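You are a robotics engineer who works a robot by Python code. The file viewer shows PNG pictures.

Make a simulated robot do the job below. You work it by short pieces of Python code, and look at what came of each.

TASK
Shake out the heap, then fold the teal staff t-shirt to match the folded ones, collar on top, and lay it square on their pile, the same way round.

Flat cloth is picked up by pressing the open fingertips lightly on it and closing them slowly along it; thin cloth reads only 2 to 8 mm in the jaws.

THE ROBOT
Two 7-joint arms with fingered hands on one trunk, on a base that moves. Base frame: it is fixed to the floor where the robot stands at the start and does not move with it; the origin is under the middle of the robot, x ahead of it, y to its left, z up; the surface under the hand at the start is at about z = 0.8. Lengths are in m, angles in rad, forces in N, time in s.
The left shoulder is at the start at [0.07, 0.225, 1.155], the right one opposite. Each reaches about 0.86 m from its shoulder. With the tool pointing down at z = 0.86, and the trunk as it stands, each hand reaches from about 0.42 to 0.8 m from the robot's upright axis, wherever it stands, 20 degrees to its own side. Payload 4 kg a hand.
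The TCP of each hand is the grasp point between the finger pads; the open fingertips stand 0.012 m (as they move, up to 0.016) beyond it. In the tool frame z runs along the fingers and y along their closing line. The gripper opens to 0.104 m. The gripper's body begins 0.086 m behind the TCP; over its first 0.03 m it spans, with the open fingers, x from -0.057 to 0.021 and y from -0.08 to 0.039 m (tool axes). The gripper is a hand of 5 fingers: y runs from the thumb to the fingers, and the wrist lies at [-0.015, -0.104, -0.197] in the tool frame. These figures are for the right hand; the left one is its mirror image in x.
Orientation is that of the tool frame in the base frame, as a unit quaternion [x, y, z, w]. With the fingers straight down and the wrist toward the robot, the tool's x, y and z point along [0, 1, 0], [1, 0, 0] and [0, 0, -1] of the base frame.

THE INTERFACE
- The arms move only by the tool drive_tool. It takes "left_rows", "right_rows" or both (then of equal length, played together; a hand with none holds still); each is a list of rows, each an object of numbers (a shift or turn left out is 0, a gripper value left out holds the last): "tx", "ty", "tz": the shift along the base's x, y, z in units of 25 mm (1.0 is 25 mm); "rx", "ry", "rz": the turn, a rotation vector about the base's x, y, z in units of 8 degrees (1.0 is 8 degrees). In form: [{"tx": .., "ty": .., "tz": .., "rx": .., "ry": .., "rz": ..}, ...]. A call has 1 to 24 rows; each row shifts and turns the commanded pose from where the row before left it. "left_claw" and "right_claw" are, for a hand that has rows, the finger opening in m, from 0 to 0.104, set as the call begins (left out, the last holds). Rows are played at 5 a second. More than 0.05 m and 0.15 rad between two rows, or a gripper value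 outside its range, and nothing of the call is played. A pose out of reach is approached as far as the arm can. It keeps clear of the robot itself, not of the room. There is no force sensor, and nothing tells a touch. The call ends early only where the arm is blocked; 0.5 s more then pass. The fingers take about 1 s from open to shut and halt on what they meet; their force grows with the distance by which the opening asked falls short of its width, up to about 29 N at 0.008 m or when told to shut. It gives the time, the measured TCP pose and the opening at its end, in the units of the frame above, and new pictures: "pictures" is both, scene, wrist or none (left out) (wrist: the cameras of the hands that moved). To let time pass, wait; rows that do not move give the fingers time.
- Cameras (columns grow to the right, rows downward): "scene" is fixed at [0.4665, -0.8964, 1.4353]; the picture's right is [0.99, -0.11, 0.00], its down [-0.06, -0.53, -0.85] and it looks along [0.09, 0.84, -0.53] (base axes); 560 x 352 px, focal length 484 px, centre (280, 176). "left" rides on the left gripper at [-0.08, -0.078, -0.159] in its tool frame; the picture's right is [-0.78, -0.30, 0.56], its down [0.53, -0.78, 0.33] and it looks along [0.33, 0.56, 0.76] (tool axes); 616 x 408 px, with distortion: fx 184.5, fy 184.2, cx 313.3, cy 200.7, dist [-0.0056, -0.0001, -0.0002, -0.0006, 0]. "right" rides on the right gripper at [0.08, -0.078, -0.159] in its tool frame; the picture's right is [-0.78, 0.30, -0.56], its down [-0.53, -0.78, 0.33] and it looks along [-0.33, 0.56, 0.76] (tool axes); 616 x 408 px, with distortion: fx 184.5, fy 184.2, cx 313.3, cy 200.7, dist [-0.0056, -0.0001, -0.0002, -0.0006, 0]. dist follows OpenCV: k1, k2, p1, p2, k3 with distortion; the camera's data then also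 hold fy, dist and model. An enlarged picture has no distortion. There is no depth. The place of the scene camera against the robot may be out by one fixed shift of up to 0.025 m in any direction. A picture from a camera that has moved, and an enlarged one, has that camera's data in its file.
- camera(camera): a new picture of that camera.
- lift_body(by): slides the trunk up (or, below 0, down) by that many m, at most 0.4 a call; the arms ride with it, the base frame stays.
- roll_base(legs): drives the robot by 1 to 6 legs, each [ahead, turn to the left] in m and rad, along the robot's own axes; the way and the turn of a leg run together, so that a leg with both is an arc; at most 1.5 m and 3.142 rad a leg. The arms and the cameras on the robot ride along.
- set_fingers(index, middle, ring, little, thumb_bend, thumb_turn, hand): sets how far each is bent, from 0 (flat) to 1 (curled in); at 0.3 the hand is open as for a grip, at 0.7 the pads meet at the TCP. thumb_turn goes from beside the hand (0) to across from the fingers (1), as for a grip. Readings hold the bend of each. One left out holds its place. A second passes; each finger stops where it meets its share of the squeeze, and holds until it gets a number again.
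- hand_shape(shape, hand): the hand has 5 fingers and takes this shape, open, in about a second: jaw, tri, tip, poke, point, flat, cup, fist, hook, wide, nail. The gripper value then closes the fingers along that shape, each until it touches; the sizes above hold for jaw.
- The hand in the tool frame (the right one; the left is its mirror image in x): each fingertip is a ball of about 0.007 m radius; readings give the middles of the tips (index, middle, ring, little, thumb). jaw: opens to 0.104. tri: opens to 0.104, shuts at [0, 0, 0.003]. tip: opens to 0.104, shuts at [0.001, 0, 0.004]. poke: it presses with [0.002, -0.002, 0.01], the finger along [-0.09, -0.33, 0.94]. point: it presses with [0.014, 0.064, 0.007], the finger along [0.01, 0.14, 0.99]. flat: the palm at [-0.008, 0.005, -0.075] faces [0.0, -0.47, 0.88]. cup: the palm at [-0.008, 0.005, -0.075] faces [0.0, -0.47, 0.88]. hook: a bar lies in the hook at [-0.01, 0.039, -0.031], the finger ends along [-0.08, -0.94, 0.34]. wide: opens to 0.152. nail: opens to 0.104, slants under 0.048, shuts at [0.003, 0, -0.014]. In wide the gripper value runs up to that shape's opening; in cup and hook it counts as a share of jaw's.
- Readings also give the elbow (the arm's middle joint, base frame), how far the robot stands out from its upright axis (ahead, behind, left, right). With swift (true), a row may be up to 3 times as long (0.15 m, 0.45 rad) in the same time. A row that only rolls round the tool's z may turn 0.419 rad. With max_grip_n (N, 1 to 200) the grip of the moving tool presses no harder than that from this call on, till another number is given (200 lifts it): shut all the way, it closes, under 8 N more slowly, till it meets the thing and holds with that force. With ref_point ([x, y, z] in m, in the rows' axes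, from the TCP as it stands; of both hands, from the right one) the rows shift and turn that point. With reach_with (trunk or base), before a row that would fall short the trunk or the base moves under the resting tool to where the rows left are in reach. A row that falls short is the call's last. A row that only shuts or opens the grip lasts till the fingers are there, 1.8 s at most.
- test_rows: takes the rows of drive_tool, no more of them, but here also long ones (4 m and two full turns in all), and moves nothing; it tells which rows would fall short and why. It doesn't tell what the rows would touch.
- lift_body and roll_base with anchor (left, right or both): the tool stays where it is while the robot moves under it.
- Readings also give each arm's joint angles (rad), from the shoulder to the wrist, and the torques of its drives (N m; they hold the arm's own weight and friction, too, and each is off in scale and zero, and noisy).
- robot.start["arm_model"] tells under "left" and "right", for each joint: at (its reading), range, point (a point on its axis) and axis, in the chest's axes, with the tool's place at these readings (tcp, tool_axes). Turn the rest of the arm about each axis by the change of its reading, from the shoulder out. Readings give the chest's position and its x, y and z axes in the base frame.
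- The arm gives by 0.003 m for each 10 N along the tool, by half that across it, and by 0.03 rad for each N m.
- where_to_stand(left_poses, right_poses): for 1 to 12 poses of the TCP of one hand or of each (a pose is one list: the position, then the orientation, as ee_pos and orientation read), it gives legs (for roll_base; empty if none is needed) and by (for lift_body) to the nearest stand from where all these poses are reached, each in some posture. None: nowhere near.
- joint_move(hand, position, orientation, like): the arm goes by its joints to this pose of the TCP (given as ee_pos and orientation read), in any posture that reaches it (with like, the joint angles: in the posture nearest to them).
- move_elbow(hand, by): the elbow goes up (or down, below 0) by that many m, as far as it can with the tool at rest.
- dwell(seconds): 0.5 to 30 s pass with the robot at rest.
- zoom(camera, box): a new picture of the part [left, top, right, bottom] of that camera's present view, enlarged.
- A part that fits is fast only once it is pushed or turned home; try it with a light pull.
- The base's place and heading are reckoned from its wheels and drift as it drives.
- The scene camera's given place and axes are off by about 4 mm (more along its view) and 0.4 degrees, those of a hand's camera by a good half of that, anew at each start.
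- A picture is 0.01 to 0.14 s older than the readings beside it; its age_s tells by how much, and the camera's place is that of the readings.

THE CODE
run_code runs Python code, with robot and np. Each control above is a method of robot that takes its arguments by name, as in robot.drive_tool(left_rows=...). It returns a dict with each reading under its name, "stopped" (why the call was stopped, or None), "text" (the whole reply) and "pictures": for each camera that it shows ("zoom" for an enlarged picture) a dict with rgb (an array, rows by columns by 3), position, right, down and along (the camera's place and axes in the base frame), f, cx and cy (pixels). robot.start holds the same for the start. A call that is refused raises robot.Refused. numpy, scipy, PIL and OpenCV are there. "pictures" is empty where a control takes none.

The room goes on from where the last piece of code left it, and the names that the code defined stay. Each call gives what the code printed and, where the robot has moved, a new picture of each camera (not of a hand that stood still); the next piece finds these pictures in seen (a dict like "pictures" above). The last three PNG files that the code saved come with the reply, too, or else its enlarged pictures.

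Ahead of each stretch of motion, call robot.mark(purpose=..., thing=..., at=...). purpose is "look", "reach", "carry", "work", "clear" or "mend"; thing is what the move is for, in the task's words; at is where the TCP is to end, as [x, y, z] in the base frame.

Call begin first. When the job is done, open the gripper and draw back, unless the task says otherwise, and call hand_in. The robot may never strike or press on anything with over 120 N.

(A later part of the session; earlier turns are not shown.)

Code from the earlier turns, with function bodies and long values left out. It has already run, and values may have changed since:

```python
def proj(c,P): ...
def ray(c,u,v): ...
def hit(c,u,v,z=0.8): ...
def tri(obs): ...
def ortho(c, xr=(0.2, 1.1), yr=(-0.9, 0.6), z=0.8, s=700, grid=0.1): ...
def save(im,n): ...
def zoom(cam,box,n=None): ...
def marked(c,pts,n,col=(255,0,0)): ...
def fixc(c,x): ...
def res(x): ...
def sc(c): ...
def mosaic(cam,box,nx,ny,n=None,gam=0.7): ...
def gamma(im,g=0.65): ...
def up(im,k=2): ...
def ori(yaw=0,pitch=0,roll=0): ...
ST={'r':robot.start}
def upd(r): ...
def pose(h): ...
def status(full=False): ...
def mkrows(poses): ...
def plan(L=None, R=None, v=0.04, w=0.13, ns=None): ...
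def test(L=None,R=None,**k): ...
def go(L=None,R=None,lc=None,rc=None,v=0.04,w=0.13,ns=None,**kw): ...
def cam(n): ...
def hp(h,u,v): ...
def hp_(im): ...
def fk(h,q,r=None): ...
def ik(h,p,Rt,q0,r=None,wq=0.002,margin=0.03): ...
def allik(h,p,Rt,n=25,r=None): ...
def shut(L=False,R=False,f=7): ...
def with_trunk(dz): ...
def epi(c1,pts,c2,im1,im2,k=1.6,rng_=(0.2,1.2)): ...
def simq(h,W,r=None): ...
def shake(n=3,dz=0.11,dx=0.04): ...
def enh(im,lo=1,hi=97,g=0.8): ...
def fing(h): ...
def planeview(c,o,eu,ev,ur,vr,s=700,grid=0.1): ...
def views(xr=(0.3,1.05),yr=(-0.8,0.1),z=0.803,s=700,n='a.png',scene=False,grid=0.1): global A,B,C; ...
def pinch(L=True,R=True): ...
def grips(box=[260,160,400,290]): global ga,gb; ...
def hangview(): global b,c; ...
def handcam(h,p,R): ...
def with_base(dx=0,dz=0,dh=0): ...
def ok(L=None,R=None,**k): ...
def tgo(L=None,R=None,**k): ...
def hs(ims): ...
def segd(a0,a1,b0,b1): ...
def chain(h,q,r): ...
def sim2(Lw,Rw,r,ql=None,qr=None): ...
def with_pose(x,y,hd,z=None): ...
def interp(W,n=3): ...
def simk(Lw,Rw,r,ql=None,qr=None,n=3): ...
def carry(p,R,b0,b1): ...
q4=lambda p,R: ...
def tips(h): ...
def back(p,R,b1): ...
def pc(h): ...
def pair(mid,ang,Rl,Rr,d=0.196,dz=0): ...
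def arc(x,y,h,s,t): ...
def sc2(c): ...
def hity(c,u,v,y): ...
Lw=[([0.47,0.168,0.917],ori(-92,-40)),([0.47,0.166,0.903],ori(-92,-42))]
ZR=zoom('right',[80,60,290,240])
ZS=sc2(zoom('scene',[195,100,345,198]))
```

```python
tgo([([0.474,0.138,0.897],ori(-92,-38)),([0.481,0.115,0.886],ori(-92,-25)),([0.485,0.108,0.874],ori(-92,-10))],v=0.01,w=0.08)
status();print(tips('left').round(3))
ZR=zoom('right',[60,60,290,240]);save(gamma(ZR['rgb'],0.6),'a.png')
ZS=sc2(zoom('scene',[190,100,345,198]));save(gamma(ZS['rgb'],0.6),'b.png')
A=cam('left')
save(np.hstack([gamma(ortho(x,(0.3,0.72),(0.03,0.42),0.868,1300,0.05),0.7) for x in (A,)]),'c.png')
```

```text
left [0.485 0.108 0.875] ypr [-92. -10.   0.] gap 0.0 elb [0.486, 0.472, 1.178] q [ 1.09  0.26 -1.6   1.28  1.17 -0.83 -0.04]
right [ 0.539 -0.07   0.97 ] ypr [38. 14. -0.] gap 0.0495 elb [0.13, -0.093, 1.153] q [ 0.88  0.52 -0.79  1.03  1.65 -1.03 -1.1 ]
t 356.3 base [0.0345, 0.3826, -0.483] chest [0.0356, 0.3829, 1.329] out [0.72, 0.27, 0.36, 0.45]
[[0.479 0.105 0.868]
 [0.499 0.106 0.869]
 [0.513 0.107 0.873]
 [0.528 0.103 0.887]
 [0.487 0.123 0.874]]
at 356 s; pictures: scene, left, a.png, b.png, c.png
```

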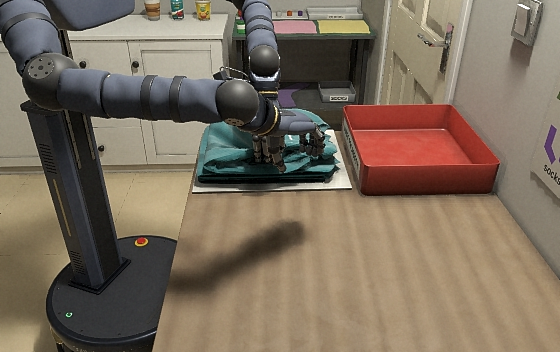

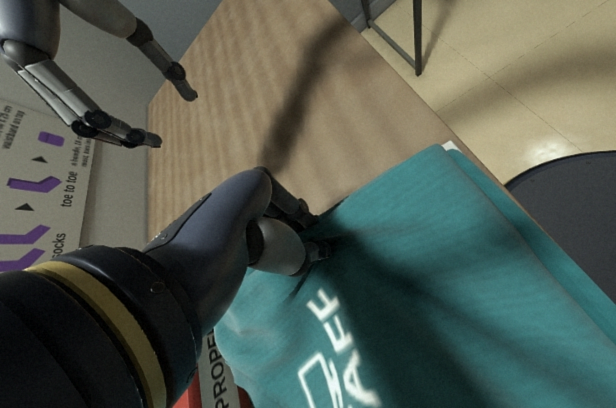

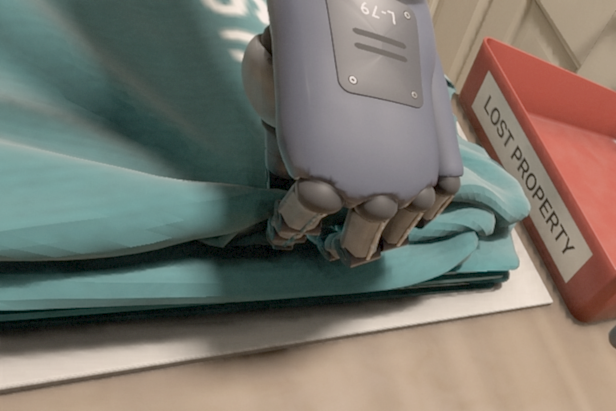

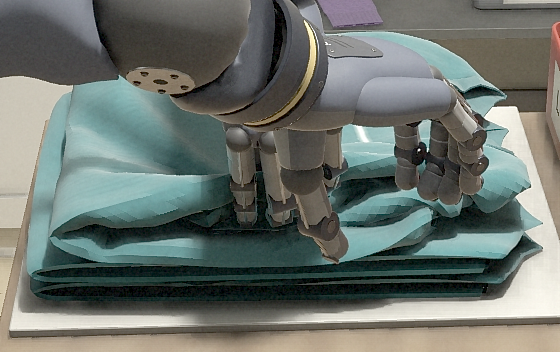

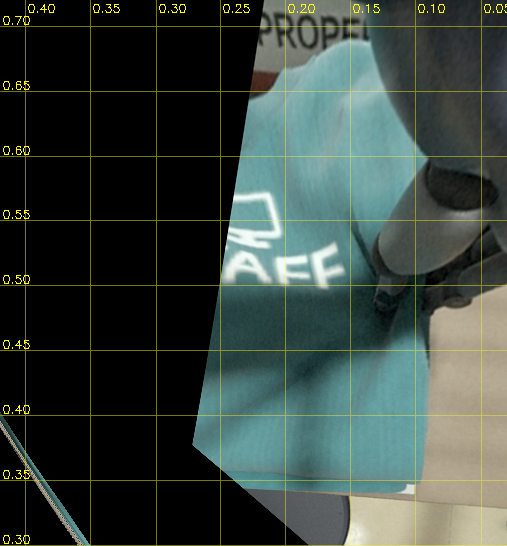

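```python
robot.mark(purpose='clear',thing='right edge of the teal staff t-shirt',at=[0.55,0.27,1.04])
go([([0.485,0.106,0.876],ori(-92,0)),([0.485,0.102,0.881],ori(-92,6)),([0.485,0.098,0.915],ori(-92,6))],lc=0.036,ns=[2,2,3])
tgo([([0.50,0.13,0.97],ori(-85,4)),([0.58,0.30,1.05],ori(-60,0))],[([0.54,-0.06,0.985],ori(36,10)),([0.57,0.03,1.01],ori(20,0))],lc=0.05,rc=0.05)
status()
A=cam('left');B=cam('right');C=sc2(cam('scene'))
save(np.hstack([gamma(ortho(x,(0.26,0.76),(0.0,0.45),0.865,1200,0.05),0.7) for x in (A,B)]),'a.png')
ZS=sc2(zoom('scene',[180,85,360,200]));save(gamma(ZS['rgb'],0.8),'b.png')
ZL=zoom('left',[310,90,616,350]);save(gamma(ZL['rgb'],0.8),'c.png')
```

```text
left [0.58  0.299 1.05 ] ypr [-60.   0.   0.] gap 0.0491 elb [0.485, 0.703, 1.256] q [ 1.16  1.   -1.34  2.    1.03 -0.97  0.5 ]
right [0.57  0.031 1.011] ypr [21. -0.  0.] gap 0.0495 elb [0.175, -0.082, 1.181] q [ 1.03  0.43 -1.06  1.33  1.1  -1.05 -0.11]
t 360.9 base [0.0345, 0.3826, -0.483] chest [0.0359, 0.3822, 1.3295] out [0.71, 0.27, 0.56, 0.43]
at 361 s; pictures: scene, right, left, a.png, b.png, c.png
```

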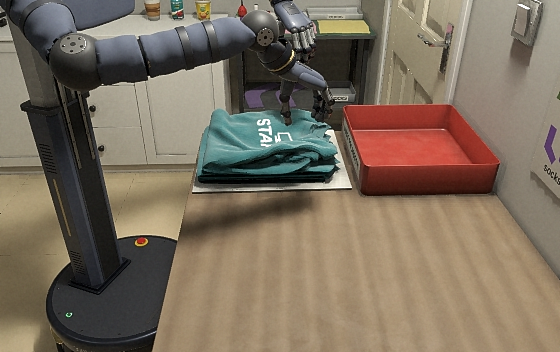

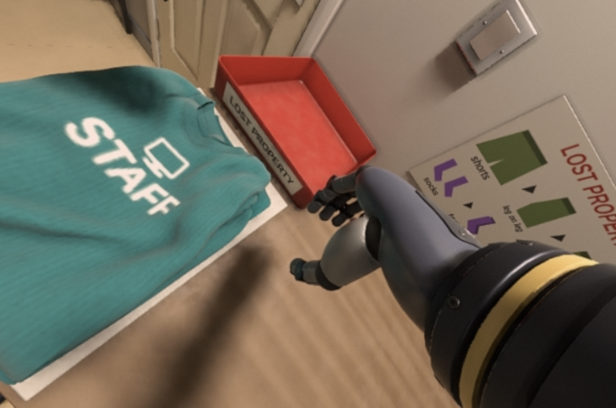

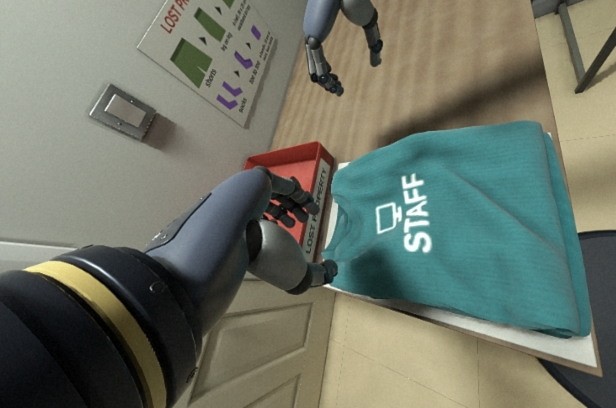

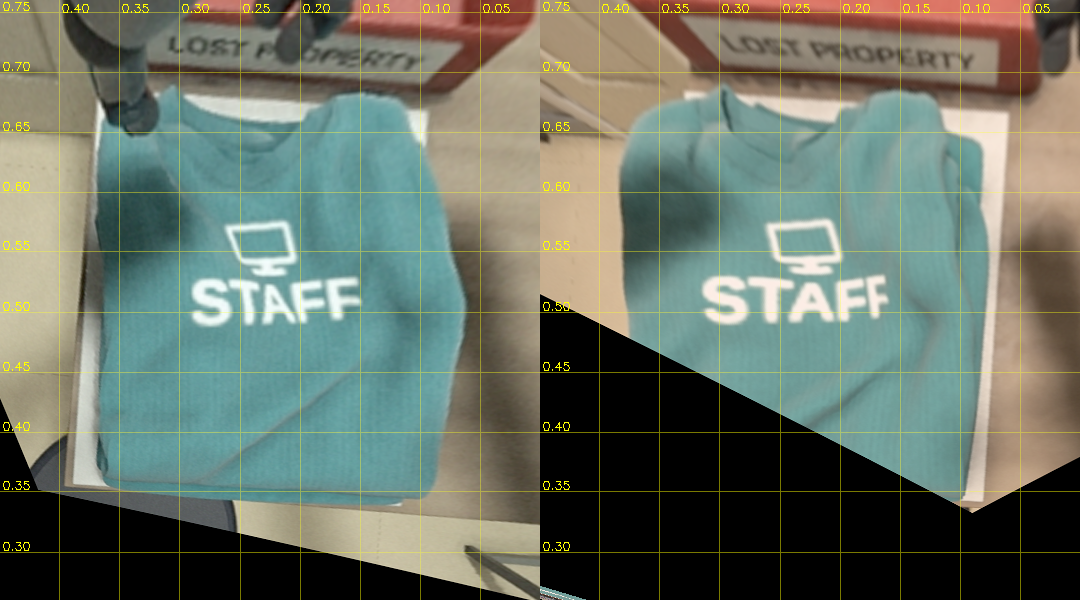

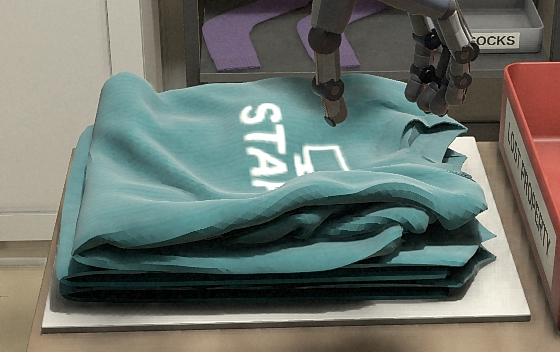

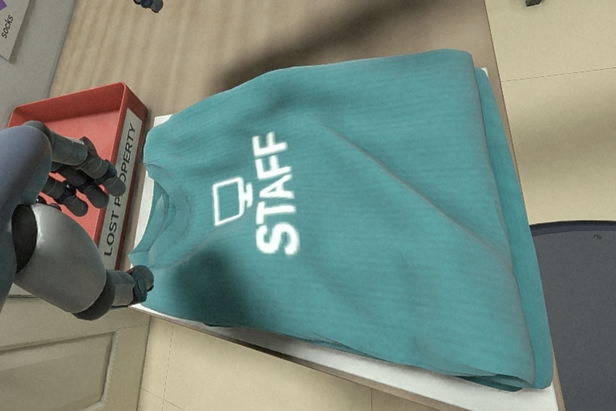

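```python
from scipy import ndimage as ndi
def heights(cs,xr=(0.33,0.71),yr=(0.07,0.39),s=1000,zs=np.arange(0.84,0.92,0.002),win=21):
    sc_=[]
    for z in zs:
        ims=[]
        for c in cs:
            g=ortho(c,xr,yr,z,s,0).astype(np.float32).mean(-1);m=g>0;g=np.log(g+5)
            g=ndi.gaussian_filter(g,0.7)-ndi.gaussian_filter(g,4);ims.append(g*ndi.binary_erosion(m,iterations=8))
        a,b=ims;f=lambda x:ndi.uniform_filter(x,win)
        sc_.append(ndi.uniform_filter(f(a*b)/np.sqrt(f(a*a)*f(b*b)+1e-12),11))
    S=np.array(sc_);return zs[S.argmax(0)],S.max(0)
ZL=zoom('left',[310,90,616,350]);ZR=zoom('right',[0,50,290,400])
Hm,Q=heights([ZL,ZR])
for i in range(10,Hm.shape[0],25):
    print('x%.3f'%(0.71-i/1000),' '.join(('%3d'%round((Hm[i,j]-0.8)*1000) if Q[i,j]>0.4 else '  .') for j in range(10,Hm.shape[1],20)))
print('y     ',' '.join('%3d'%round(390-j) for j in range(10,Hm.shape[1],20)))
ZS=sc2(zoom('scene',[190,100,345,198]));save(gamma(ZS['rgb'],0.65),'b.png')
ZC=zoom('right',[170,80,290,230]);save(gamma(ZC['rgb'],0.8),'a.png')
ZC2=zoom('left',[315,150,400,290]);save(gamma(ZC2['rgb'],0.8),'c.png')
```

```text
x0.700   .   .   .  64  66  74  78  76  70  70  70 120 118 116  56  46
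x0.675   .   .   .   .   .  96  98  90  90  90  70  80  94  70  74  42
x0.650   .   .   .  50 104 114   . 120 120  72  80 100 118  72   .  40
x0.625   .   .   . 116  70  68  64   .  74   .  80   .   .   .   .  96
x0.600   .  82   .  84   .  68  60  62   .  40   . 100   .  76   .  42
x0.575   .  78   .   .  80  84  64  78  60  60  78  66  96   .   .  44
x0.550  60  78  88   .   .   .  66  64  60  58   .   . 100  66 100  76
x0.525  62  78   .  92  92  92  86  68  60  60  64  78   . 106 104  56
x0.500   .  74   .  90  90  88  86  80   .  64  64  68  82  84 102  58
x0.475   .   .   .   .  78  86 120  78 100  66  64  76  74   .   . 114
x0.450   .   .   .   .   .   .   .   .  66  82  78  78   .   .   .  56
x0.425   .   .   .   .   .   .   .   .  80  78  76  74   .  88   .  68
x0.400   .   .   .   .   .   .   .   .   .   .   .   .   .  86  68  66
x0.375   .   .   .   .   .   .   .   .   .   .   .   .  54   .  74  72
x0.350   .   .   .   .   .   .   .   .   .   .   .   .   .   .  68   .
y      380 360 340 320 300 280 260 240 220 200 180 160 140 120 100  80
at 361 s; pictures: b.png, a.png, c.png
```

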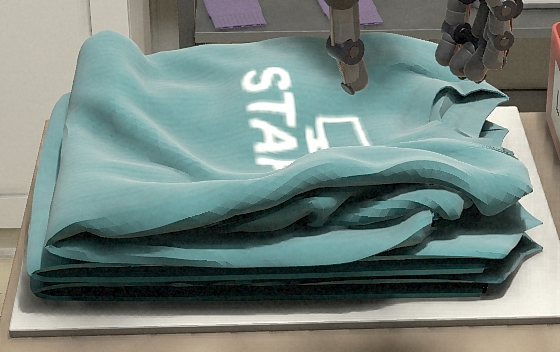

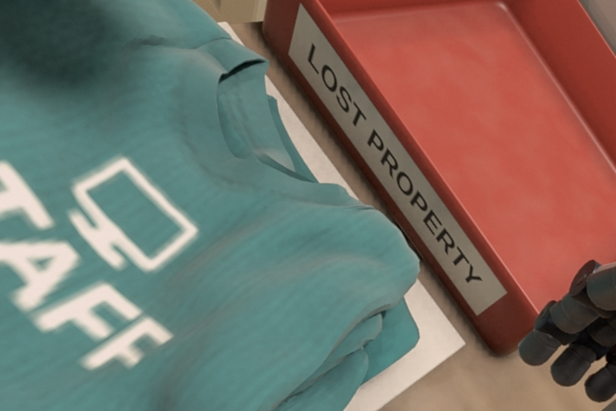

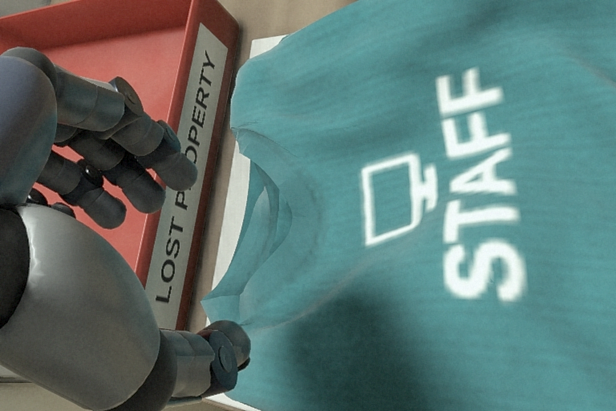

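```python
TIP={'left':np.array([0.008,0.106,-0.019]),'right':np.array([-0.008,0.106,-0.019])}
def flatpose(h,tip,yaw,pitch,roll=0):
    R=ori(yaw,pitch,roll);return np.array(tip,float)-R.apply(TIP[h]),R
for zt in (1.33,1.2):
  for yl,yr in ((-45,35),(-30,20)):
    Lw=[pose('left'),flatpose('left',[0.585,0.285,0.94],yl,20),flatpose('left',[0.585,0.285,0.868],yl,23)]
    Rw=[pose('right'),flatpose('right',[0.61,0.145,0.94],yr,20),flatpose('right',[0.61,0.145,0.868],yr,23)]
    print(zt,yl,yr);simk(Lw,Rw,with_trunk(zt-1.33),n=4)
    for h,w,s in(('left',Lw,-1),('right',Rw,1)):
        p,R=w[-1];print(h,'tcp',p.round(3),'cam',(p+R.apply([0.08*s,-0.078,-0.159])).round(3),'wrist',(p+R.apply([-0.015*s,-0.104,-0.197])).round(3),'palm',(p+R.apply([-0.008*s,0.005,-0.075])).round(3))
```

```text
1.33 -45 35
L [ 1.16  1.   -1.33  2.    1.02 -0.97  0.51] 0.0 [0.49 0.7  1.26] R [ 1.03  0.43 -1.06  1.33  1.11 -1.05 -0.12] 0.0 [ 0.17 -0.08  1.18] d 0.25
L [ 0.31  1.02 -1.17  2.05 -0.39 -0.71  1.42] 0.0 [0.39 0.76 1.15] R [ 0.64  0.46 -0.98  1.33  1.44 -0.58 -0.82] 0.0 [ 0.1  -0.05  1.09] d 0.248
L [ 0.16  0.87 -1.11  1.77 -0.76 -0.56  1.65] 0.0 [0.36 0.74 1.11] R [ 0.53  0.3  -0.84  1.02  1.7  -0.59 -1.34] 0.0 [ 0.11 -0.    1.06] d 0.244
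left tcp [0.516 0.343 0.809] cam [0.364 0.381 0.925] wrist [0.404 0.476 0.95 ] palm [0.504 0.366 0.88 ]
right tcp [0.532 0.1   0.809] cam [0.376 0.089 0.925] wrist [ 0.399 -0.012  0.95 ] palm [0.516 0.079 0.88 ]
1.33 -30 20
L [ 1.16  1.   -1.33  2.    1.02 -0.97  0.51] 0.0 [0.49 0.7  1.26] R [ 1.03  0.43 -1.06  1.33  1.11 -1.05 -0.12] 0.0 [ 0.17 -0.08  1.18] d 0.25
L [ 0.4   0.87 -1.32  2.08 -0.44 -1.13  1.56] 0.0 [0.4  0.72 1.12] R [ 0.55  0.47 -1.02  1.54  0.69 -0.49  0.02] 0.0 [ 0.08 -0.05  1.08] d 0.169
L [ 0.32  0.76 -1.36  1.8  -0.69 -1.01  1.76] 0.0 [0.38 0.7  1.09] R [ 0.57  0.42 -1.19  1.26  0.81 -0.17 -0.09] 0.0 [ 0.09 -0.03  1.07] d 0.171
left tcp [0.503 0.323 0.809] cam [0.347 0.321 0.925] wrist [0.361 0.422 0.95 ] palm [0.486 0.342 0.88 ]
right tcp [0.523 0.122 0.809] cam [0.369 0.151 0.925] wrist [0.365 0.049 0.95 ] palm [0.502 0.106 0.88 ]
1.2 -45 35
L [ 1.4   1.   -1.2   2.03  1.3  -1.23  0.47] 0.0 [0.5  0.7  1.17] R [ 1.23  0.44 -0.99  1.41  1.2  -1.28 -0.03] 0.0 [ 0.19 -0.1   1.11] d 0.25
L [ 0.69  1.22 -1.31  2.39 -0.02 -0.91  1.32] 0.0 [0.42 0.78 1.1 ] R [ 0.79  0.57 -0.96  1.63  1.29 -0.76 -0.42] 0.0 [ 0.1  -0.09  1.01] d 0.248
L [ 0.5   1.12 -1.34  2.19 -0.39 -0.8   1.51] 0.0 [0.41 0.77 1.06] R [ 0.67  0.51 -0.96  1.46  1.41 -0.61 -0.7 ] 0.0 [ 0.09 -0.07  0.97] d 0.244
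left tcp [0.516 0.343 0.809] cam [0.364 0.381 0.925] wrist [0.404 0.476 0.95 ] palm [0.504 0.366 0.88 ]
right tcp [0.532 0.1   0.809] cam [0.376 0.089 0.925] wrist [ 0.399 -0.012  0.95 ] palm [0.516 0.079 0.88 ]
1.2 -30 20
L [ 1.4   1.   -1.2   2.03  1.3  -1.23  0.47] 0.0 [0.5  0.7  1.17] R [ 1.23  0.44 -0.99  1.41  1.2  -1.28 -0.03] 0.0 [ 0.19 -0.1   1.11] d 0.25
L [ 0.74  0.99 -1.4   2.42 -0.11 -1.39  1.47] 0.0 [0.45 0.72 1.05] R [ 0.72  0.56 -0.99  1.83  0.72 -0.78  0.21] 0.0 [ 0.09 -0.08  0.99] d 0.169
L [ 0.6   0.93 -1.49  2.22 -0.4  -1.25  1.62] 0.0 [0.43 0.72 1.03] R [ 0.6   0.53 -1.03  1.67  0.65 -0.53  0.14] 0.0 [ 0.08 -0.06  0.96] d 0.171
left tcp [0.503 0.323 0.809] cam [0.347 0.321 0.925] wrist [0.361 0.422 0.95 ] palm [0.486 0.342 0.88 ]
right tcp [0.523 0.122 0.809] cam [0.369 0.151 0.925] wrist [0.365 0.049 0.95 ] palm [0.502 0.106 0.88 ]
at 361 s; pictures: none, as the robot has not moved
```

```python
robot.mark(purpose='work',thing='teal staff t-shirt on the pile (pat flat)',at=[0.52,0.33,0.81])
upd(robot.hand_shape(shape='flat',hand='left'));upd(robot.hand_shape(shape='flat',hand='right'))
for h in ('left','right'):
    T=np.array(ST['r'][h+'_fingertips']);print(h,T.round(3).tolist(),(T@np.array([0,-0.47,0.88])).round(3));TIP[h]=T[1]
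Lw=[flatpose('left',[0.575,0.272,0.93],-48,26)];Rw=[flatpose('right',[0.638,0.135,0.93],16,26)]
simk([pose('left')]+Lw,[pose('right')]+Rw,ST['r'])
tgo(Lw,Rw,v=0.035)
status();print(tips('left').round(3));print(tips('right').round(3))
ZS=sc2(zoom('scene',[160,60,360,198]));save(gamma(ZS['rgb'],0.7),'b.png')
```

```text
left [[-0.012, 0.096, -0.023], [0.011, 0.106, -0.02], [0.032, 0.097, -0.024], [0.055, 0.075, -0.036], [-0.04, 0.058, -0.047]] [-0.066 -0.067 -0.067 -0.067 -0.068]
right [[0.012, 0.094, -0.022], [-0.011, 0.104, -0.017], [-0.032, 0.095, -0.021], [-0.053, 0.069, -0.03], [0.044, 0.053, -0.045]] [-0.064 -0.064 -0.063 -0.059 -0.064]
L [ 1.16  1.   -1.33  2.    1.03 -0.97  0.5 ] 0.0 [0.49 0.7  1.26] R [ 1.03  0.43 -1.06  1.33  1.11 -1.05 -0.12] 0.0 [ 0.18 -0.08  1.18] d 0.25
L [ 0.1   0.91 -0.99  1.95 -0.64 -0.56  1.46] 0.0 [0.35 0.76 1.12] R [ 0.5   0.37 -0.96  1.38  0.63 -0.33 -0.01] 0.0 [ 0.09 -0.01  1.06] d 0.212
left [0.509 0.329 0.866] ypr [-48.  26.  -0.] gap 0.0 elb [0.361, 0.754, 1.125] q [ 0.17  0.94 -1.07  1.94 -0.66 -0.58  1.53]
right [0.552 0.122 0.868] ypr [16. 26. -0.] gap 0.0959 elb [0.087, -0.017, 1.061] q [ 0.5   0.37 -0.98  1.38  0.57 -0.32  0.06]
t 364.5 base [0.0345, 0.3826, -0.483] chest [0.036, 0.3823, 1.3302] out [0.67, 0.27, 0.56, 0.41]
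[[0.551 0.264 0.929]
 [0.575 0.271 0.93 ]
 [0.584 0.293 0.93 ]
 [0.585 0.327 0.931]
 [0.5   0.278 0.933]]
[[0.621 0.153 0.933]
 [0.639 0.134 0.932]
 [0.635 0.111 0.933]
 [0.616 0.083 0.934]
 [0.57  0.169 0.934]]
at 365 s; pictures: scene, right, left, b.png
```

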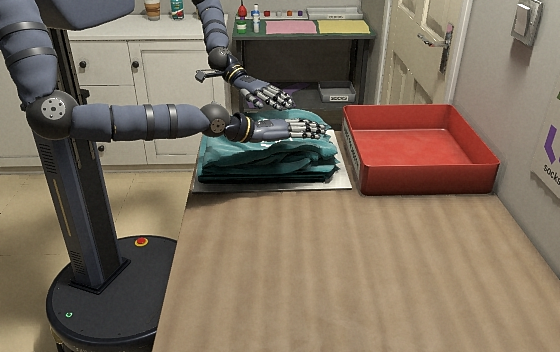

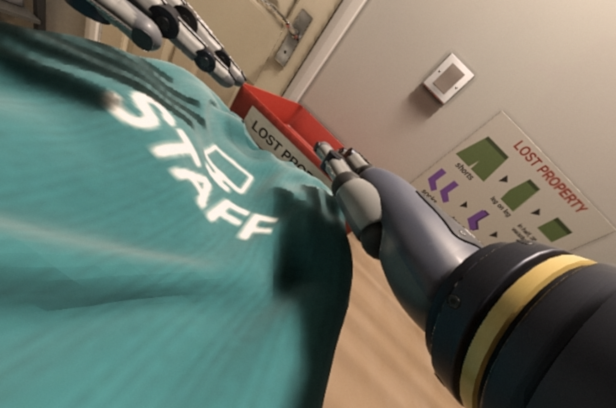

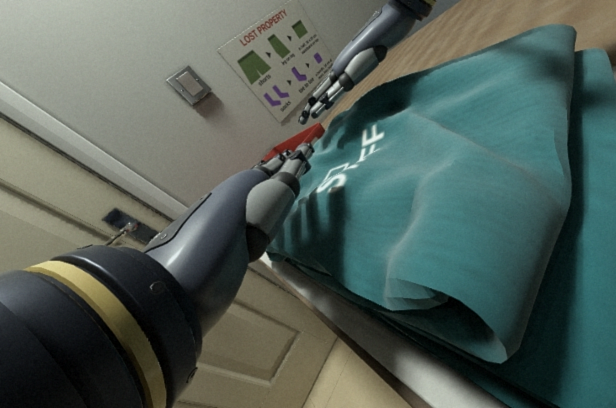

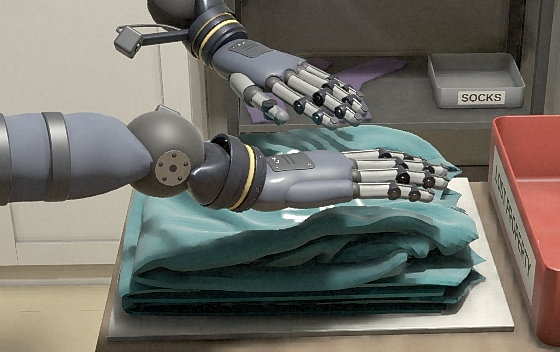

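```python
go([flatpose('left',[0.575,0.272,0.885],-48,26),flatpose('left',[0.575,0.272,0.867],-48,26)],[flatpose('right',[0.638,0.135,0.885],16,26),flatpose('right',[0.638,0.135,0.868],16,26)],ns=[3,3])
status();print(tips('left')[:,2].round(3),tips('right')[:,2].round(3))
ZS0=sc2(zoom('scene',[180,85,360,200]))
robot.mark(purpose='clear',thing='teal staff t-shirt on the pile',at=[0.55,0.33,1.03])
go([flatpose('left',[0.575,0.272,0.90],-48,26),([0.555,0.33,1.02],ori(-55,5))],[flatpose('right',[0.638,0.135,0.90],16,26),([0.555,0.06,1.0],ori(18,5))],ns=[3,5])
status()
A=cam('left');B=cam('right')
save(np.hstack([gamma(ortho(x,(0.26,0.76),(0.0,0.45),0.868,1200,0.05),0.7) for x in (A,B)]),'a.png')
ZS=sc2(zoom('scene',[180,85,360,200]));save(np.hstack([gamma(ZS0['rgb'],0.7),gamma(ZS['rgb'],0.7)]),'b.png')
```

```text
left [0.508 0.329 0.804] ypr [-48.  26.  -0.] gap 0.0 elb [0.338, 0.734, 1.092] q [ 0.1   0.81 -1.03  1.72 -0.92 -0.49  1.71]
right [0.552 0.122 0.809] ypr [16. 26.  0.] gap 0.0959 elb [0.107, -0.011, 1.065] q [ 0.56  0.33 -1.14  1.15  0.68 -0.11  0.02]
t 366.2 base [0.0345, 0.3826, -0.483] chest [0.0351, 0.3826, 1.3295] out [0.67, 0.27, 0.53, 0.4]
[0.866 0.869 0.87  0.871 0.872] [0.873 0.872 0.873 0.875 0.875]
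left [0.556 0.33  1.018] ypr [-55.   5.  -0.] gap 0.0 elb [0.456, 0.743, 1.245] q [ 0.97  1.13 -1.32  2.15  0.74 -0.86  0.74]
right [0.556 0.059 0.998] ypr [18.  5.  0.] gap 0.0959 elb [0.15, -0.083, 1.157] q [ 0.93  0.47 -1.04  1.49  0.97 -0.97  0.04]
t 369.0 base [0.0345, 0.3826, -0.483] chest [0.0357, 0.3825, 1.3303] out [0.71, 0.27, 0.59, 0.44]
at 369 s; pictures: scene, right, left, a.png, b.png
```

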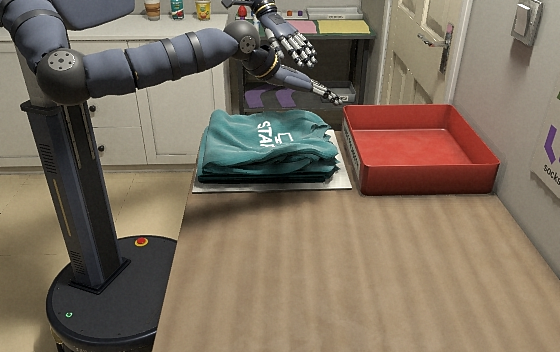

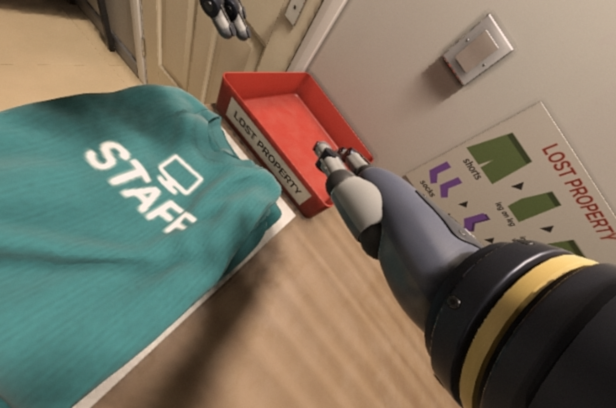

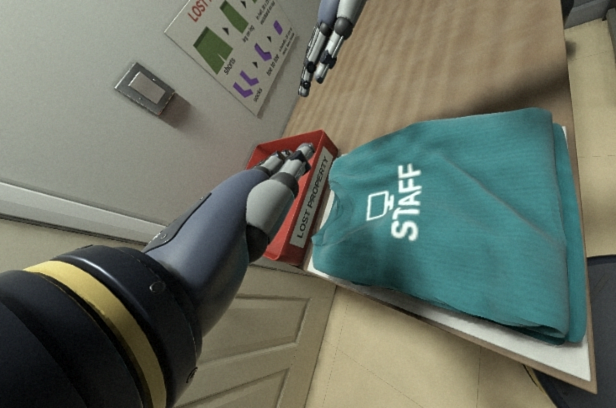

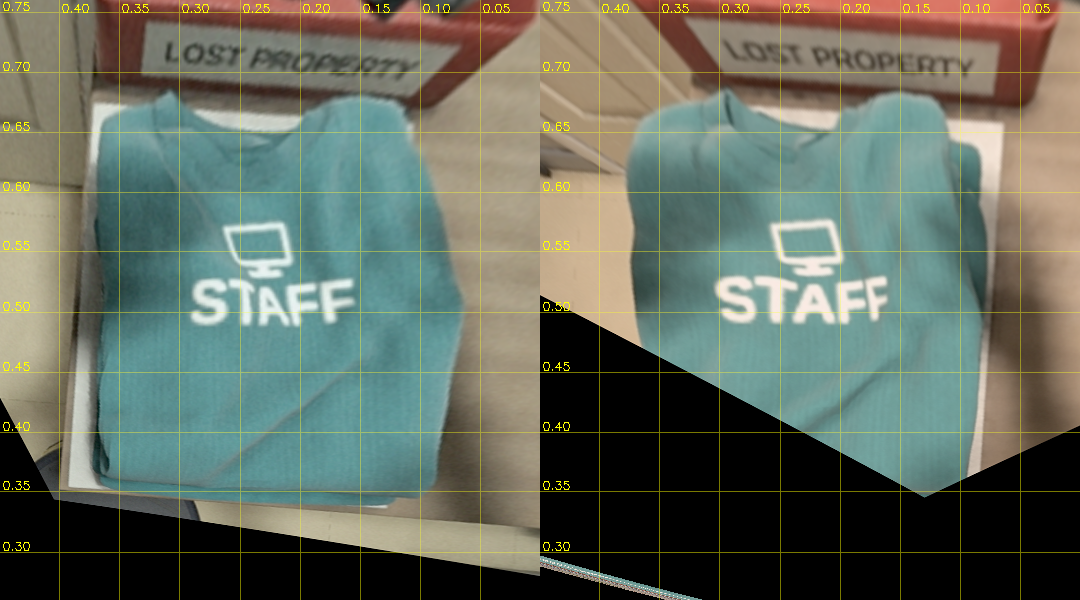

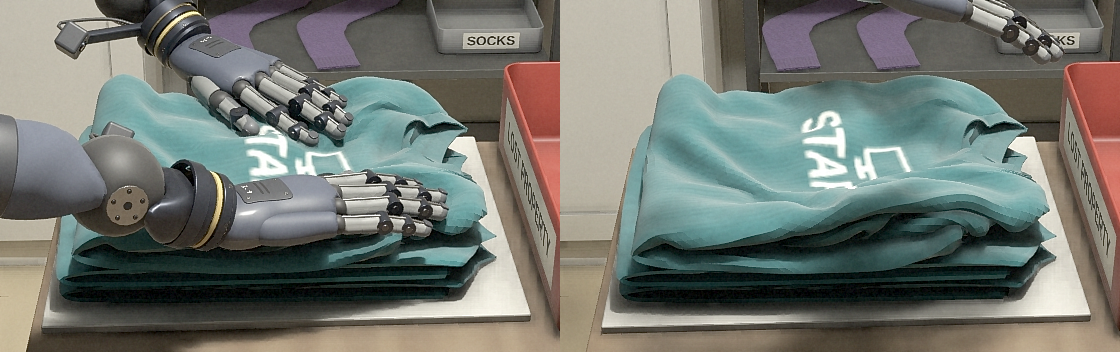

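```python
ZL=zoom('left',[290,90,610,390]);ZR=zoom('right',[0,60,310,408])
save(np.hstack([gamma(ZL['rgb'],0.75),gamma(ZR['rgb'],0.8)]),'a.png')
save(gamma(ortho(ZL,(0.30,0.72),(0.04,0.42),0.872,1600,0.05),0.75),'b.png')
S0=robot.start['pictures']['scene']['rgb'];S1=cam('scene')['rgb']
save(np.vstack([up(S0[80:215,170:520],3),up(S1[80:215,170:520],3)]),'c.png')
```

```text
at 369 s; pictures: a.png, b.png, c.png
```

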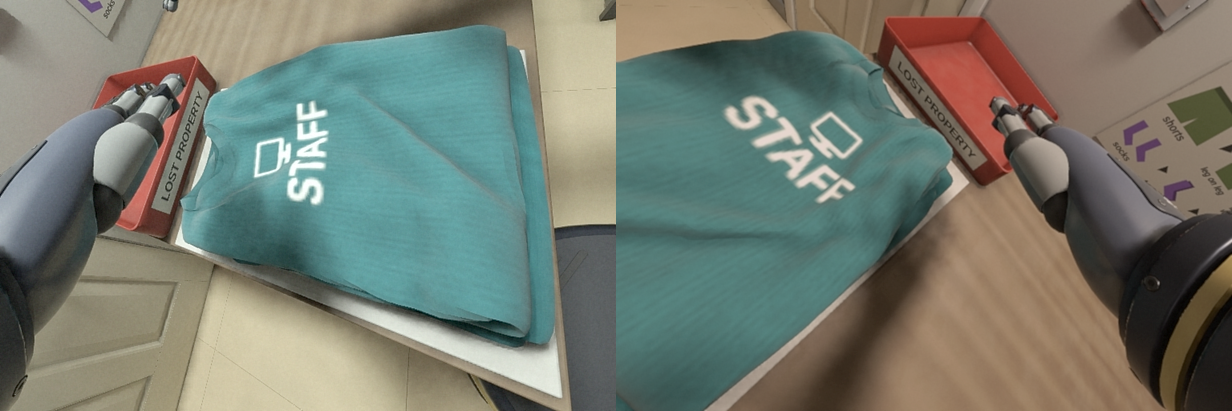

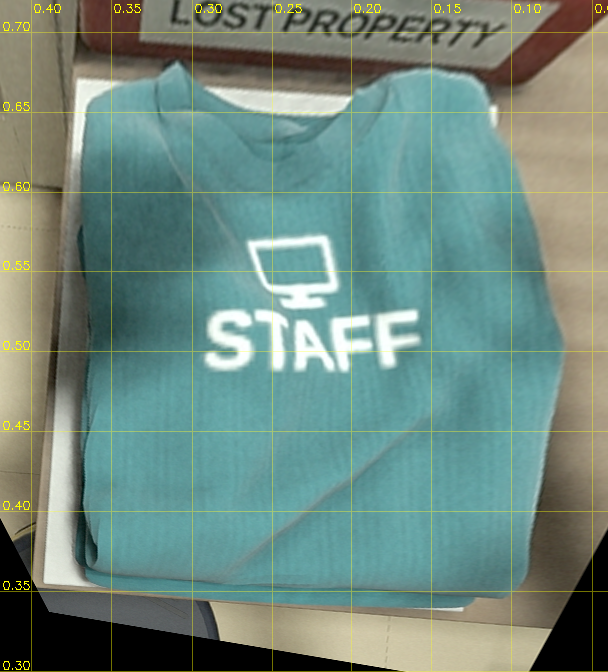

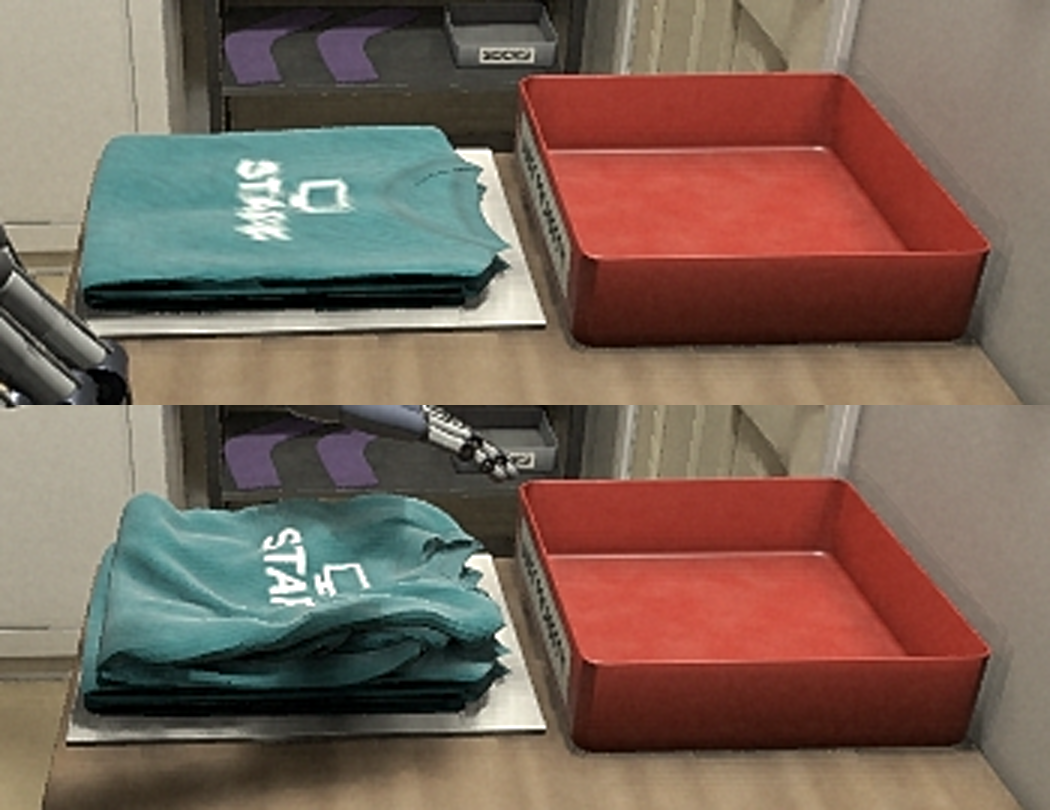

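```python
ZS=sc2(zoom('scene',[190,100,345,198]));save(gamma(ZS['rgb'],0.65),'b.png')
Hm,Q=heights([ZL,ZR])
for i in range(35,Hm.shape[0]-30,25):
    print('x%.3f'%(0.71-i/1000),' '.join(('%3d'%round((Hm[i,j]-0.8)*1000) if Q[i,j]>0.5 else '  .') for j in range(10,Hm.shape[1],20)))
print('y     ',' '.join('%3d'%round(390-j) for j in range(10,Hm.shape[1],20)))
# silhouette of the shirt against the far background, in the scene camera
im=ZS['rgb'].astype(int);teal=(im[...,1]>im[...,0]+18)&(im[...,2]>im[...,0]+18)
for u in range(90,480,30):
    v=np.argmax(ndi.binary_opening(teal,iterations=2)[:,u]);print(u,v,hity(ZS,u,v,0.345).round(3))
```

```text
x0.675   .   .   .  60   .   .   .   .   .   .  68   .  58  66   .   .
x0.650  64   .   .   .  62   .   .   .   .  70   .   .  74   .   .   .
x0.625   .   .   .   .   .   .   .   .  72   .   .   .   .   .   .   .
x0.600  74  76   .   .   .   .  60  52   .   .   .   .   .   .   .   .
x0.575  68   .   .   .   .   .  60  82  58  58  76   .   .   .   .  68
x0.550  66   .   .   .  92   .  62  60  58  58 120  86  84   .  86  68
x0.525 106   .   .   .  84  82  80  62  58  58  84  74   .   .  78   .
x0.500   .   .   .   .  76  74  78  54   .  60  62  66   .   .   .  82
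x0.475   .   .   .  70   .  74  74  74   . 102  62  74  80   .   .  78
x0.450   .   .   .   .   .   .   .   .   .   .  74  78   .   .   .  74
x0.425   .   .   .   .   .   .   .   .  82  74  74  72   .  84   .  70
x0.400   .   .   .   .   .   .   .   .   .   .   .   .   .   .   .  68
x0.375   .   .   .   .   .   .   .   .   .   .   .   .   .   .   .  64
y      380 360 340 320 300 280 260 240 220 200 180 160 140 120 100  80
90 39 [0.38  0.345 0.901]
120 38 [0.402 0.345 0.901]
150 56 [0.424 0.345 0.885]
180 53 [0.448 0.345 0.886]
210 56 [0.471 0.345 0.882]
240 50 [0.494 0.345 0.886]
270 58 [0.517 0.345 0.878]
300 52 [0.541 0.345 0.882]
330 53 [0.564 0.345 0.88 ]
360 39 [0.587 0.345 0.891]
390 35 [0.611 0.345 0.893]
420 40 [0.635 0.345 0.888]
450 51 [0.659 0.345 0.877]
at 369 s; pictures: b.png
```

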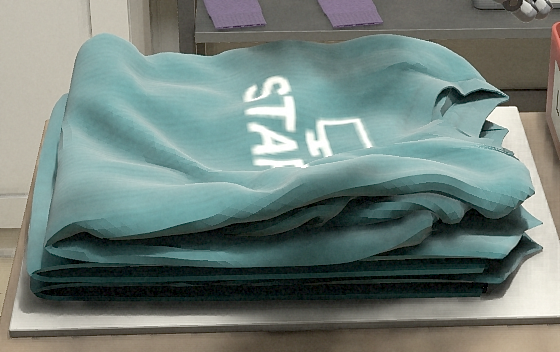

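```python
Lw=[flatpose('left',[0.415,0.272,0.93],-80,24),flatpose('left',[0.408,0.272,0.874],-80,26),flatpose('left',[0.383,0.272,0.869],-80,26)]
Rend=([0.40,-0.03,1.06],ori(0,5))
simk([pose('left')]+Lw+[flatpose('left',[0.38,0.275,0.92],-80,24),([0.43,0.50,1.08],ori(-45,0))],[pose('right')]+[Rend]*5,ST['r'],n=4)
print(ok(Lw,[Rend]*3))
```

```text
L [ 0.97  1.13 -1.32  2.15  0.73 -0.86  0.73] 0.0 [0.46 0.74 1.24] R [ 0.93  0.47 -1.04  1.49  0.97 -0.97  0.03] 0.0 [ 0.15 -0.08  1.16] d 0.254
L [-0.08  1.08 -0.92  2.05 -0.28 -0.07  0.86] 0.0 [0.33 0.8  1.16] R [ 0.75  1.   -0.86  2.09  0.89 -1.08  0.47] 0.0 [-0.01 -0.15  1.2 ] d 0.408
L [-0.19  0.9  -0.81  1.83 -0.35  0.09  0.78] 0.0 [0.29 0.78 1.11] R [ 0.75  1.   -0.86  2.09  0.89 -1.08  0.47] 0.0 [-0.01 -0.15  1.2 ] d 0.429
L [-0.27  0.86 -0.78  1.85 -0.37  0.08  0.74] 0.0 [0.27 0.78 1.11] R [ 0.75  1.   -0.86  2.09  0.89 -1.08  0.47] 0.0 [-0.01 -0.15  1.2 ] d 0.432
L [-0.25  1.02 -0.83  2.07 -0.32 -0.09  0.78] 0.0 [0.3  0.81 1.15] R [ 0.75  1.   -0.86  2.09  0.89 -1.08  0.47] 0.0 [-0.01 -0.15  1.2 ] d 0.415
L [-0.06  2.19 -0.63  2.48  0.33 -0.19  1.53] 0.057 [0.36 0.78 1.51] R [ 0.75  1.   -0.86  2.09  0.89 -1.08  0.47] 0.0 [-0.01 -0.15  1.2 ] d 0.45
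True
at 369 s; pictures: scene
```

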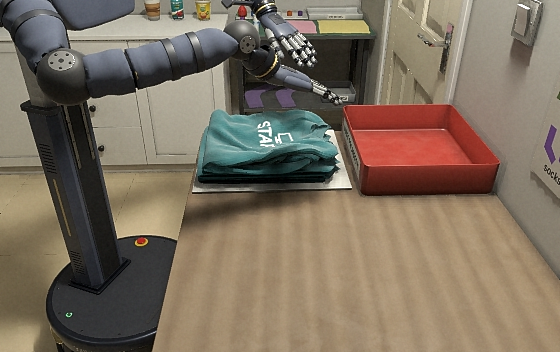

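```python
robot.mark(purpose='work',thing='fold of the teal staff t-shirt (smooth)',at=[0.36,0.35,0.81])
Lw=[flatpose('left',[0.435,0.272,0.93],-68,23),flatpose('left',[0.428,0.272,0.875],-68,25),flatpose('left',[0.403,0.273,0.870],-68,25)]
tgo(Lw,[Rend]*3,ns=[6,3,4])
ZS0=sc2(zoom('scene',[180,85,360,200]))
robot.mark(purpose='clear',thing='teal staff t-shirt on the pile',at=[0.50,0.40,1.05])
tgo([flatpose('left',[0.402,0.273,0.915],-68,24),([0.50,0.40,1.05],ori(-60,3))],ns=[3,6])
status()
ZL=zoom('left',[290,60,616,360]);save(gamma(ZL['rgb'],0.75),'a.png')
ZS=sc2(zoom('scene',[180,85,360,200]));save(np.hstack([gamma(ZS0['rgb'],0.7),gamma(ZS['rgb'],0.7)]),'b.png')
save(gamma(ortho(ZL,(0.30,0.72),(0.04,0.42),0.87,1400,0.05),0.75),'c.png')
```

```text
left [0.5  0.4  1.05] ypr [-60.   3.   0.] gap 0.0 elb [0.402, 0.809, 1.289] q [ 0.8   1.42 -1.13  2.4   0.89 -0.82  0.58]
right [ 0.4   -0.03   1.061] ypr [-0.  5. -0.] gap 0.0959 elb [-0.008, -0.154, 1.201] q [ 0.76  1.   -0.87  2.09  0.89 -1.09  0.48]
t 375.4 base [0.0344, 0.3826, -0.483] chest [0.0356, 0.3825, 1.3301] out [0.62, 0.27, 0.62, 0.57]
at 375 s; pictures: scene, right, left, a.png, b.png, c.png
```

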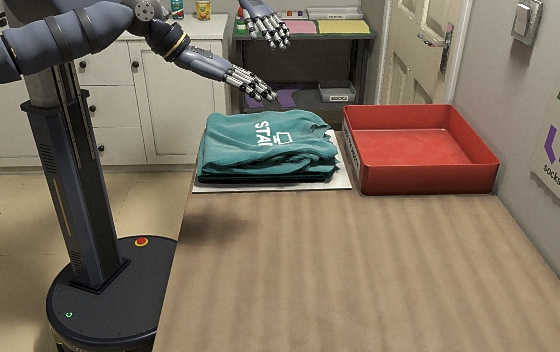

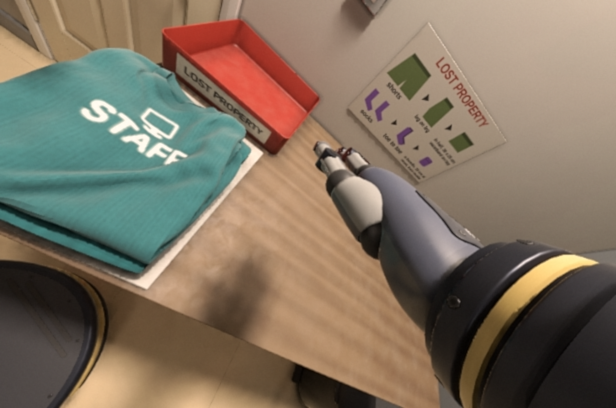

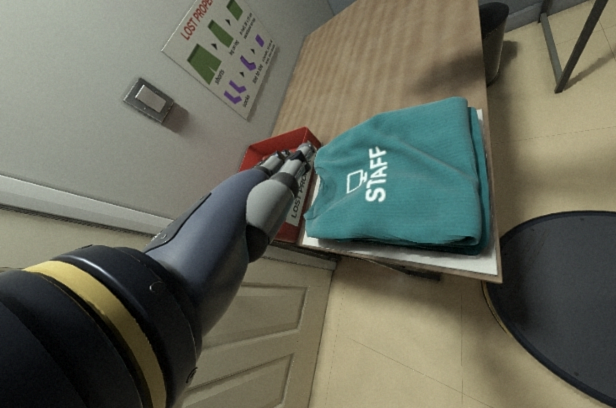

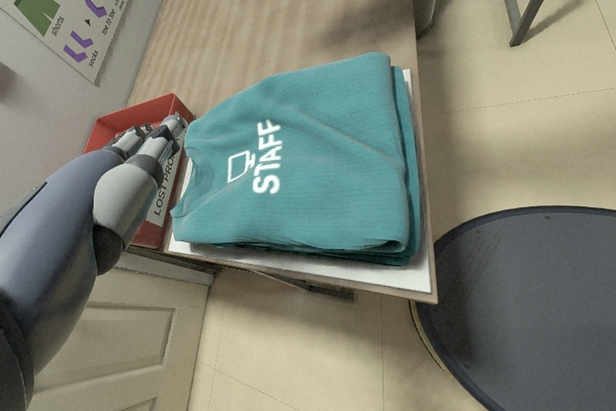

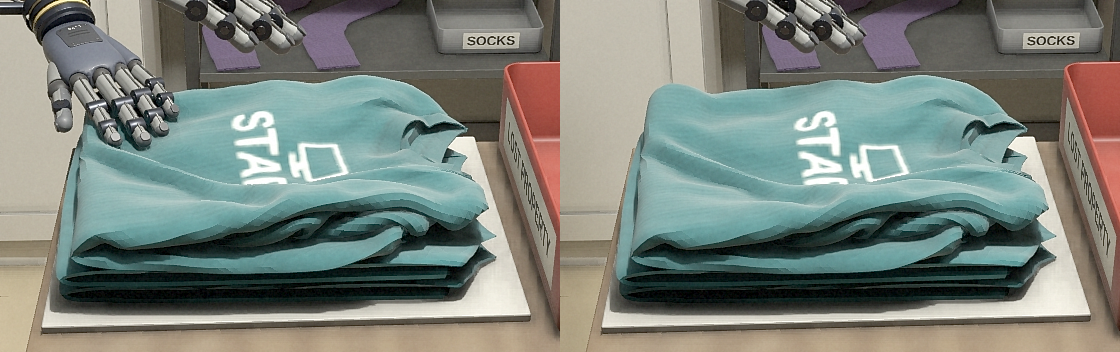

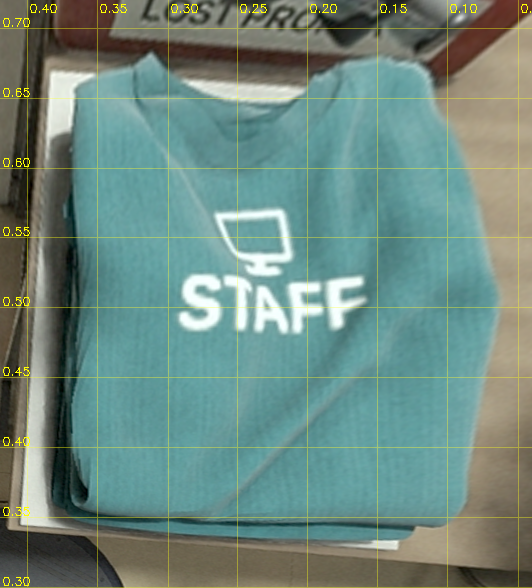

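```python
robot.mark(purpose='clear',thing='teal staff t-shirt on the pile',at=[0.50,0.40,1.05])
S1=cam('scene')['rgb']
upd(robot.hand_shape(shape='jaw',hand='left'));upd(robot.hand_shape(shape='jaw',hand='right'))
status()
S2=cam('scene')['rgb']
print('change on the pile',np.abs(ndi.gaussian_filter(S1[108:192,190:350].astype(float)-S2[108:192,190:350],(1,1,0))).mean().round(2))
A=cam('left');B=cam('right')
save(np.hstack([gamma(ortho(x,(0.28,0.74),(0.02,0.44),0.868,1200,0.05),0.75) for x in (A,B)]),'a.png')
ZS=sc2(zoom('scene',[180,85,360,200]));save(gamma(ZS['rgb'],0.75),'b.png')
```

```text
left [0.499 0.4   1.05 ] ypr [-60.   3.   0.] gap 0.0986 elb [0.402, 0.809, 1.289] q [ 0.8   1.42 -1.13  2.4   0.89 -0.82  0.58]
right [ 0.4   -0.03   1.061] ypr [-0.  5. -0.] gap 0.0961 elb [-0.008, -0.154, 1.201] q [ 0.76  1.   -0.87  2.09  0.89 -1.09  0.48]
t 377.3 base [0.0345, 0.3826, -0.483] chest [0.0357, 0.3824, 1.3301] out [0.6, 0.27, 0.62, 0.57]
change on the pile 1.53
at 378 s; pictures: scene, right, left, a.png, b.png
```

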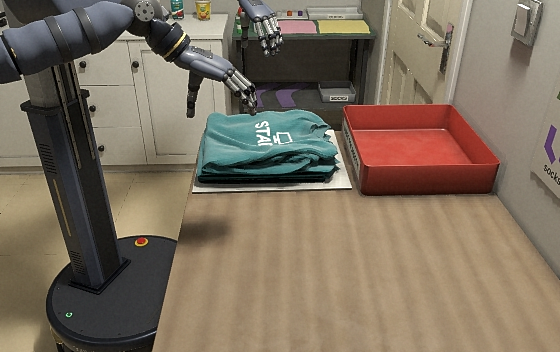

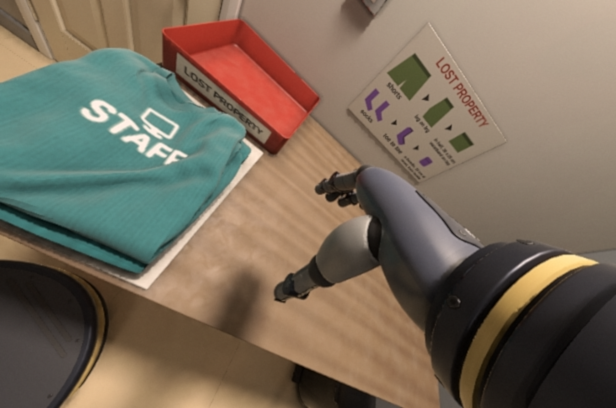

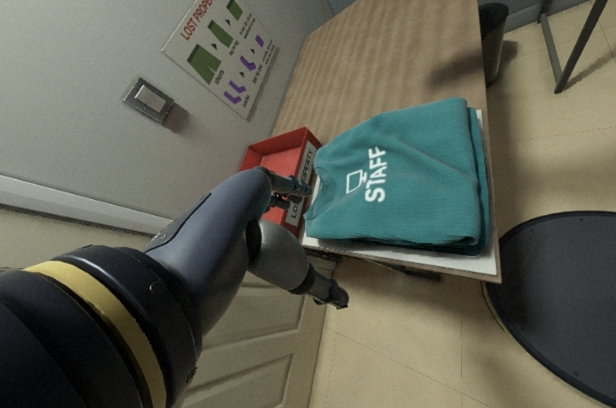

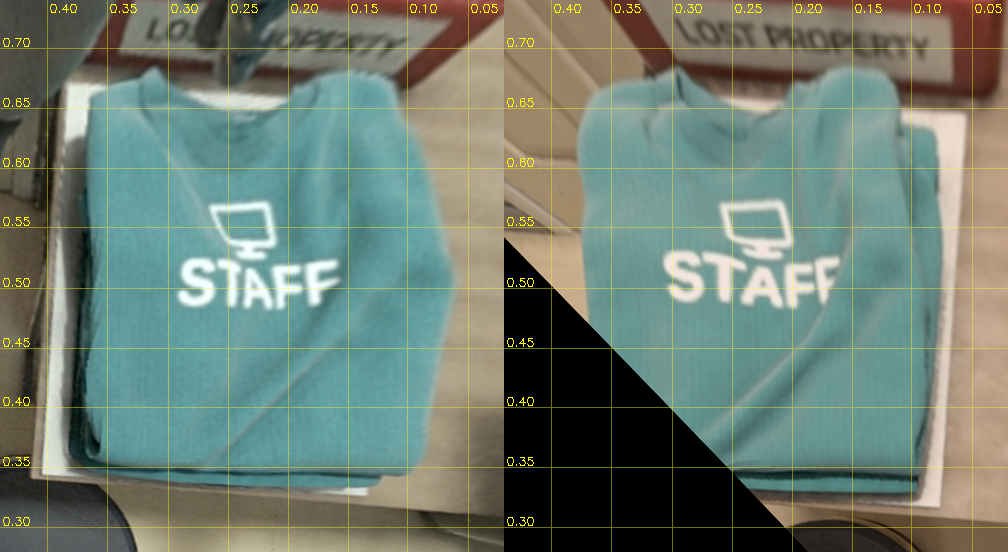

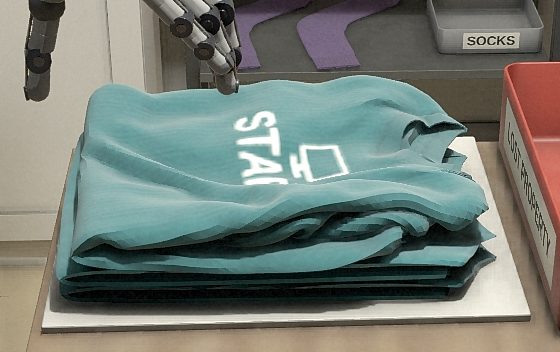

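Request:
hand_in()

```text
Handed in.
```

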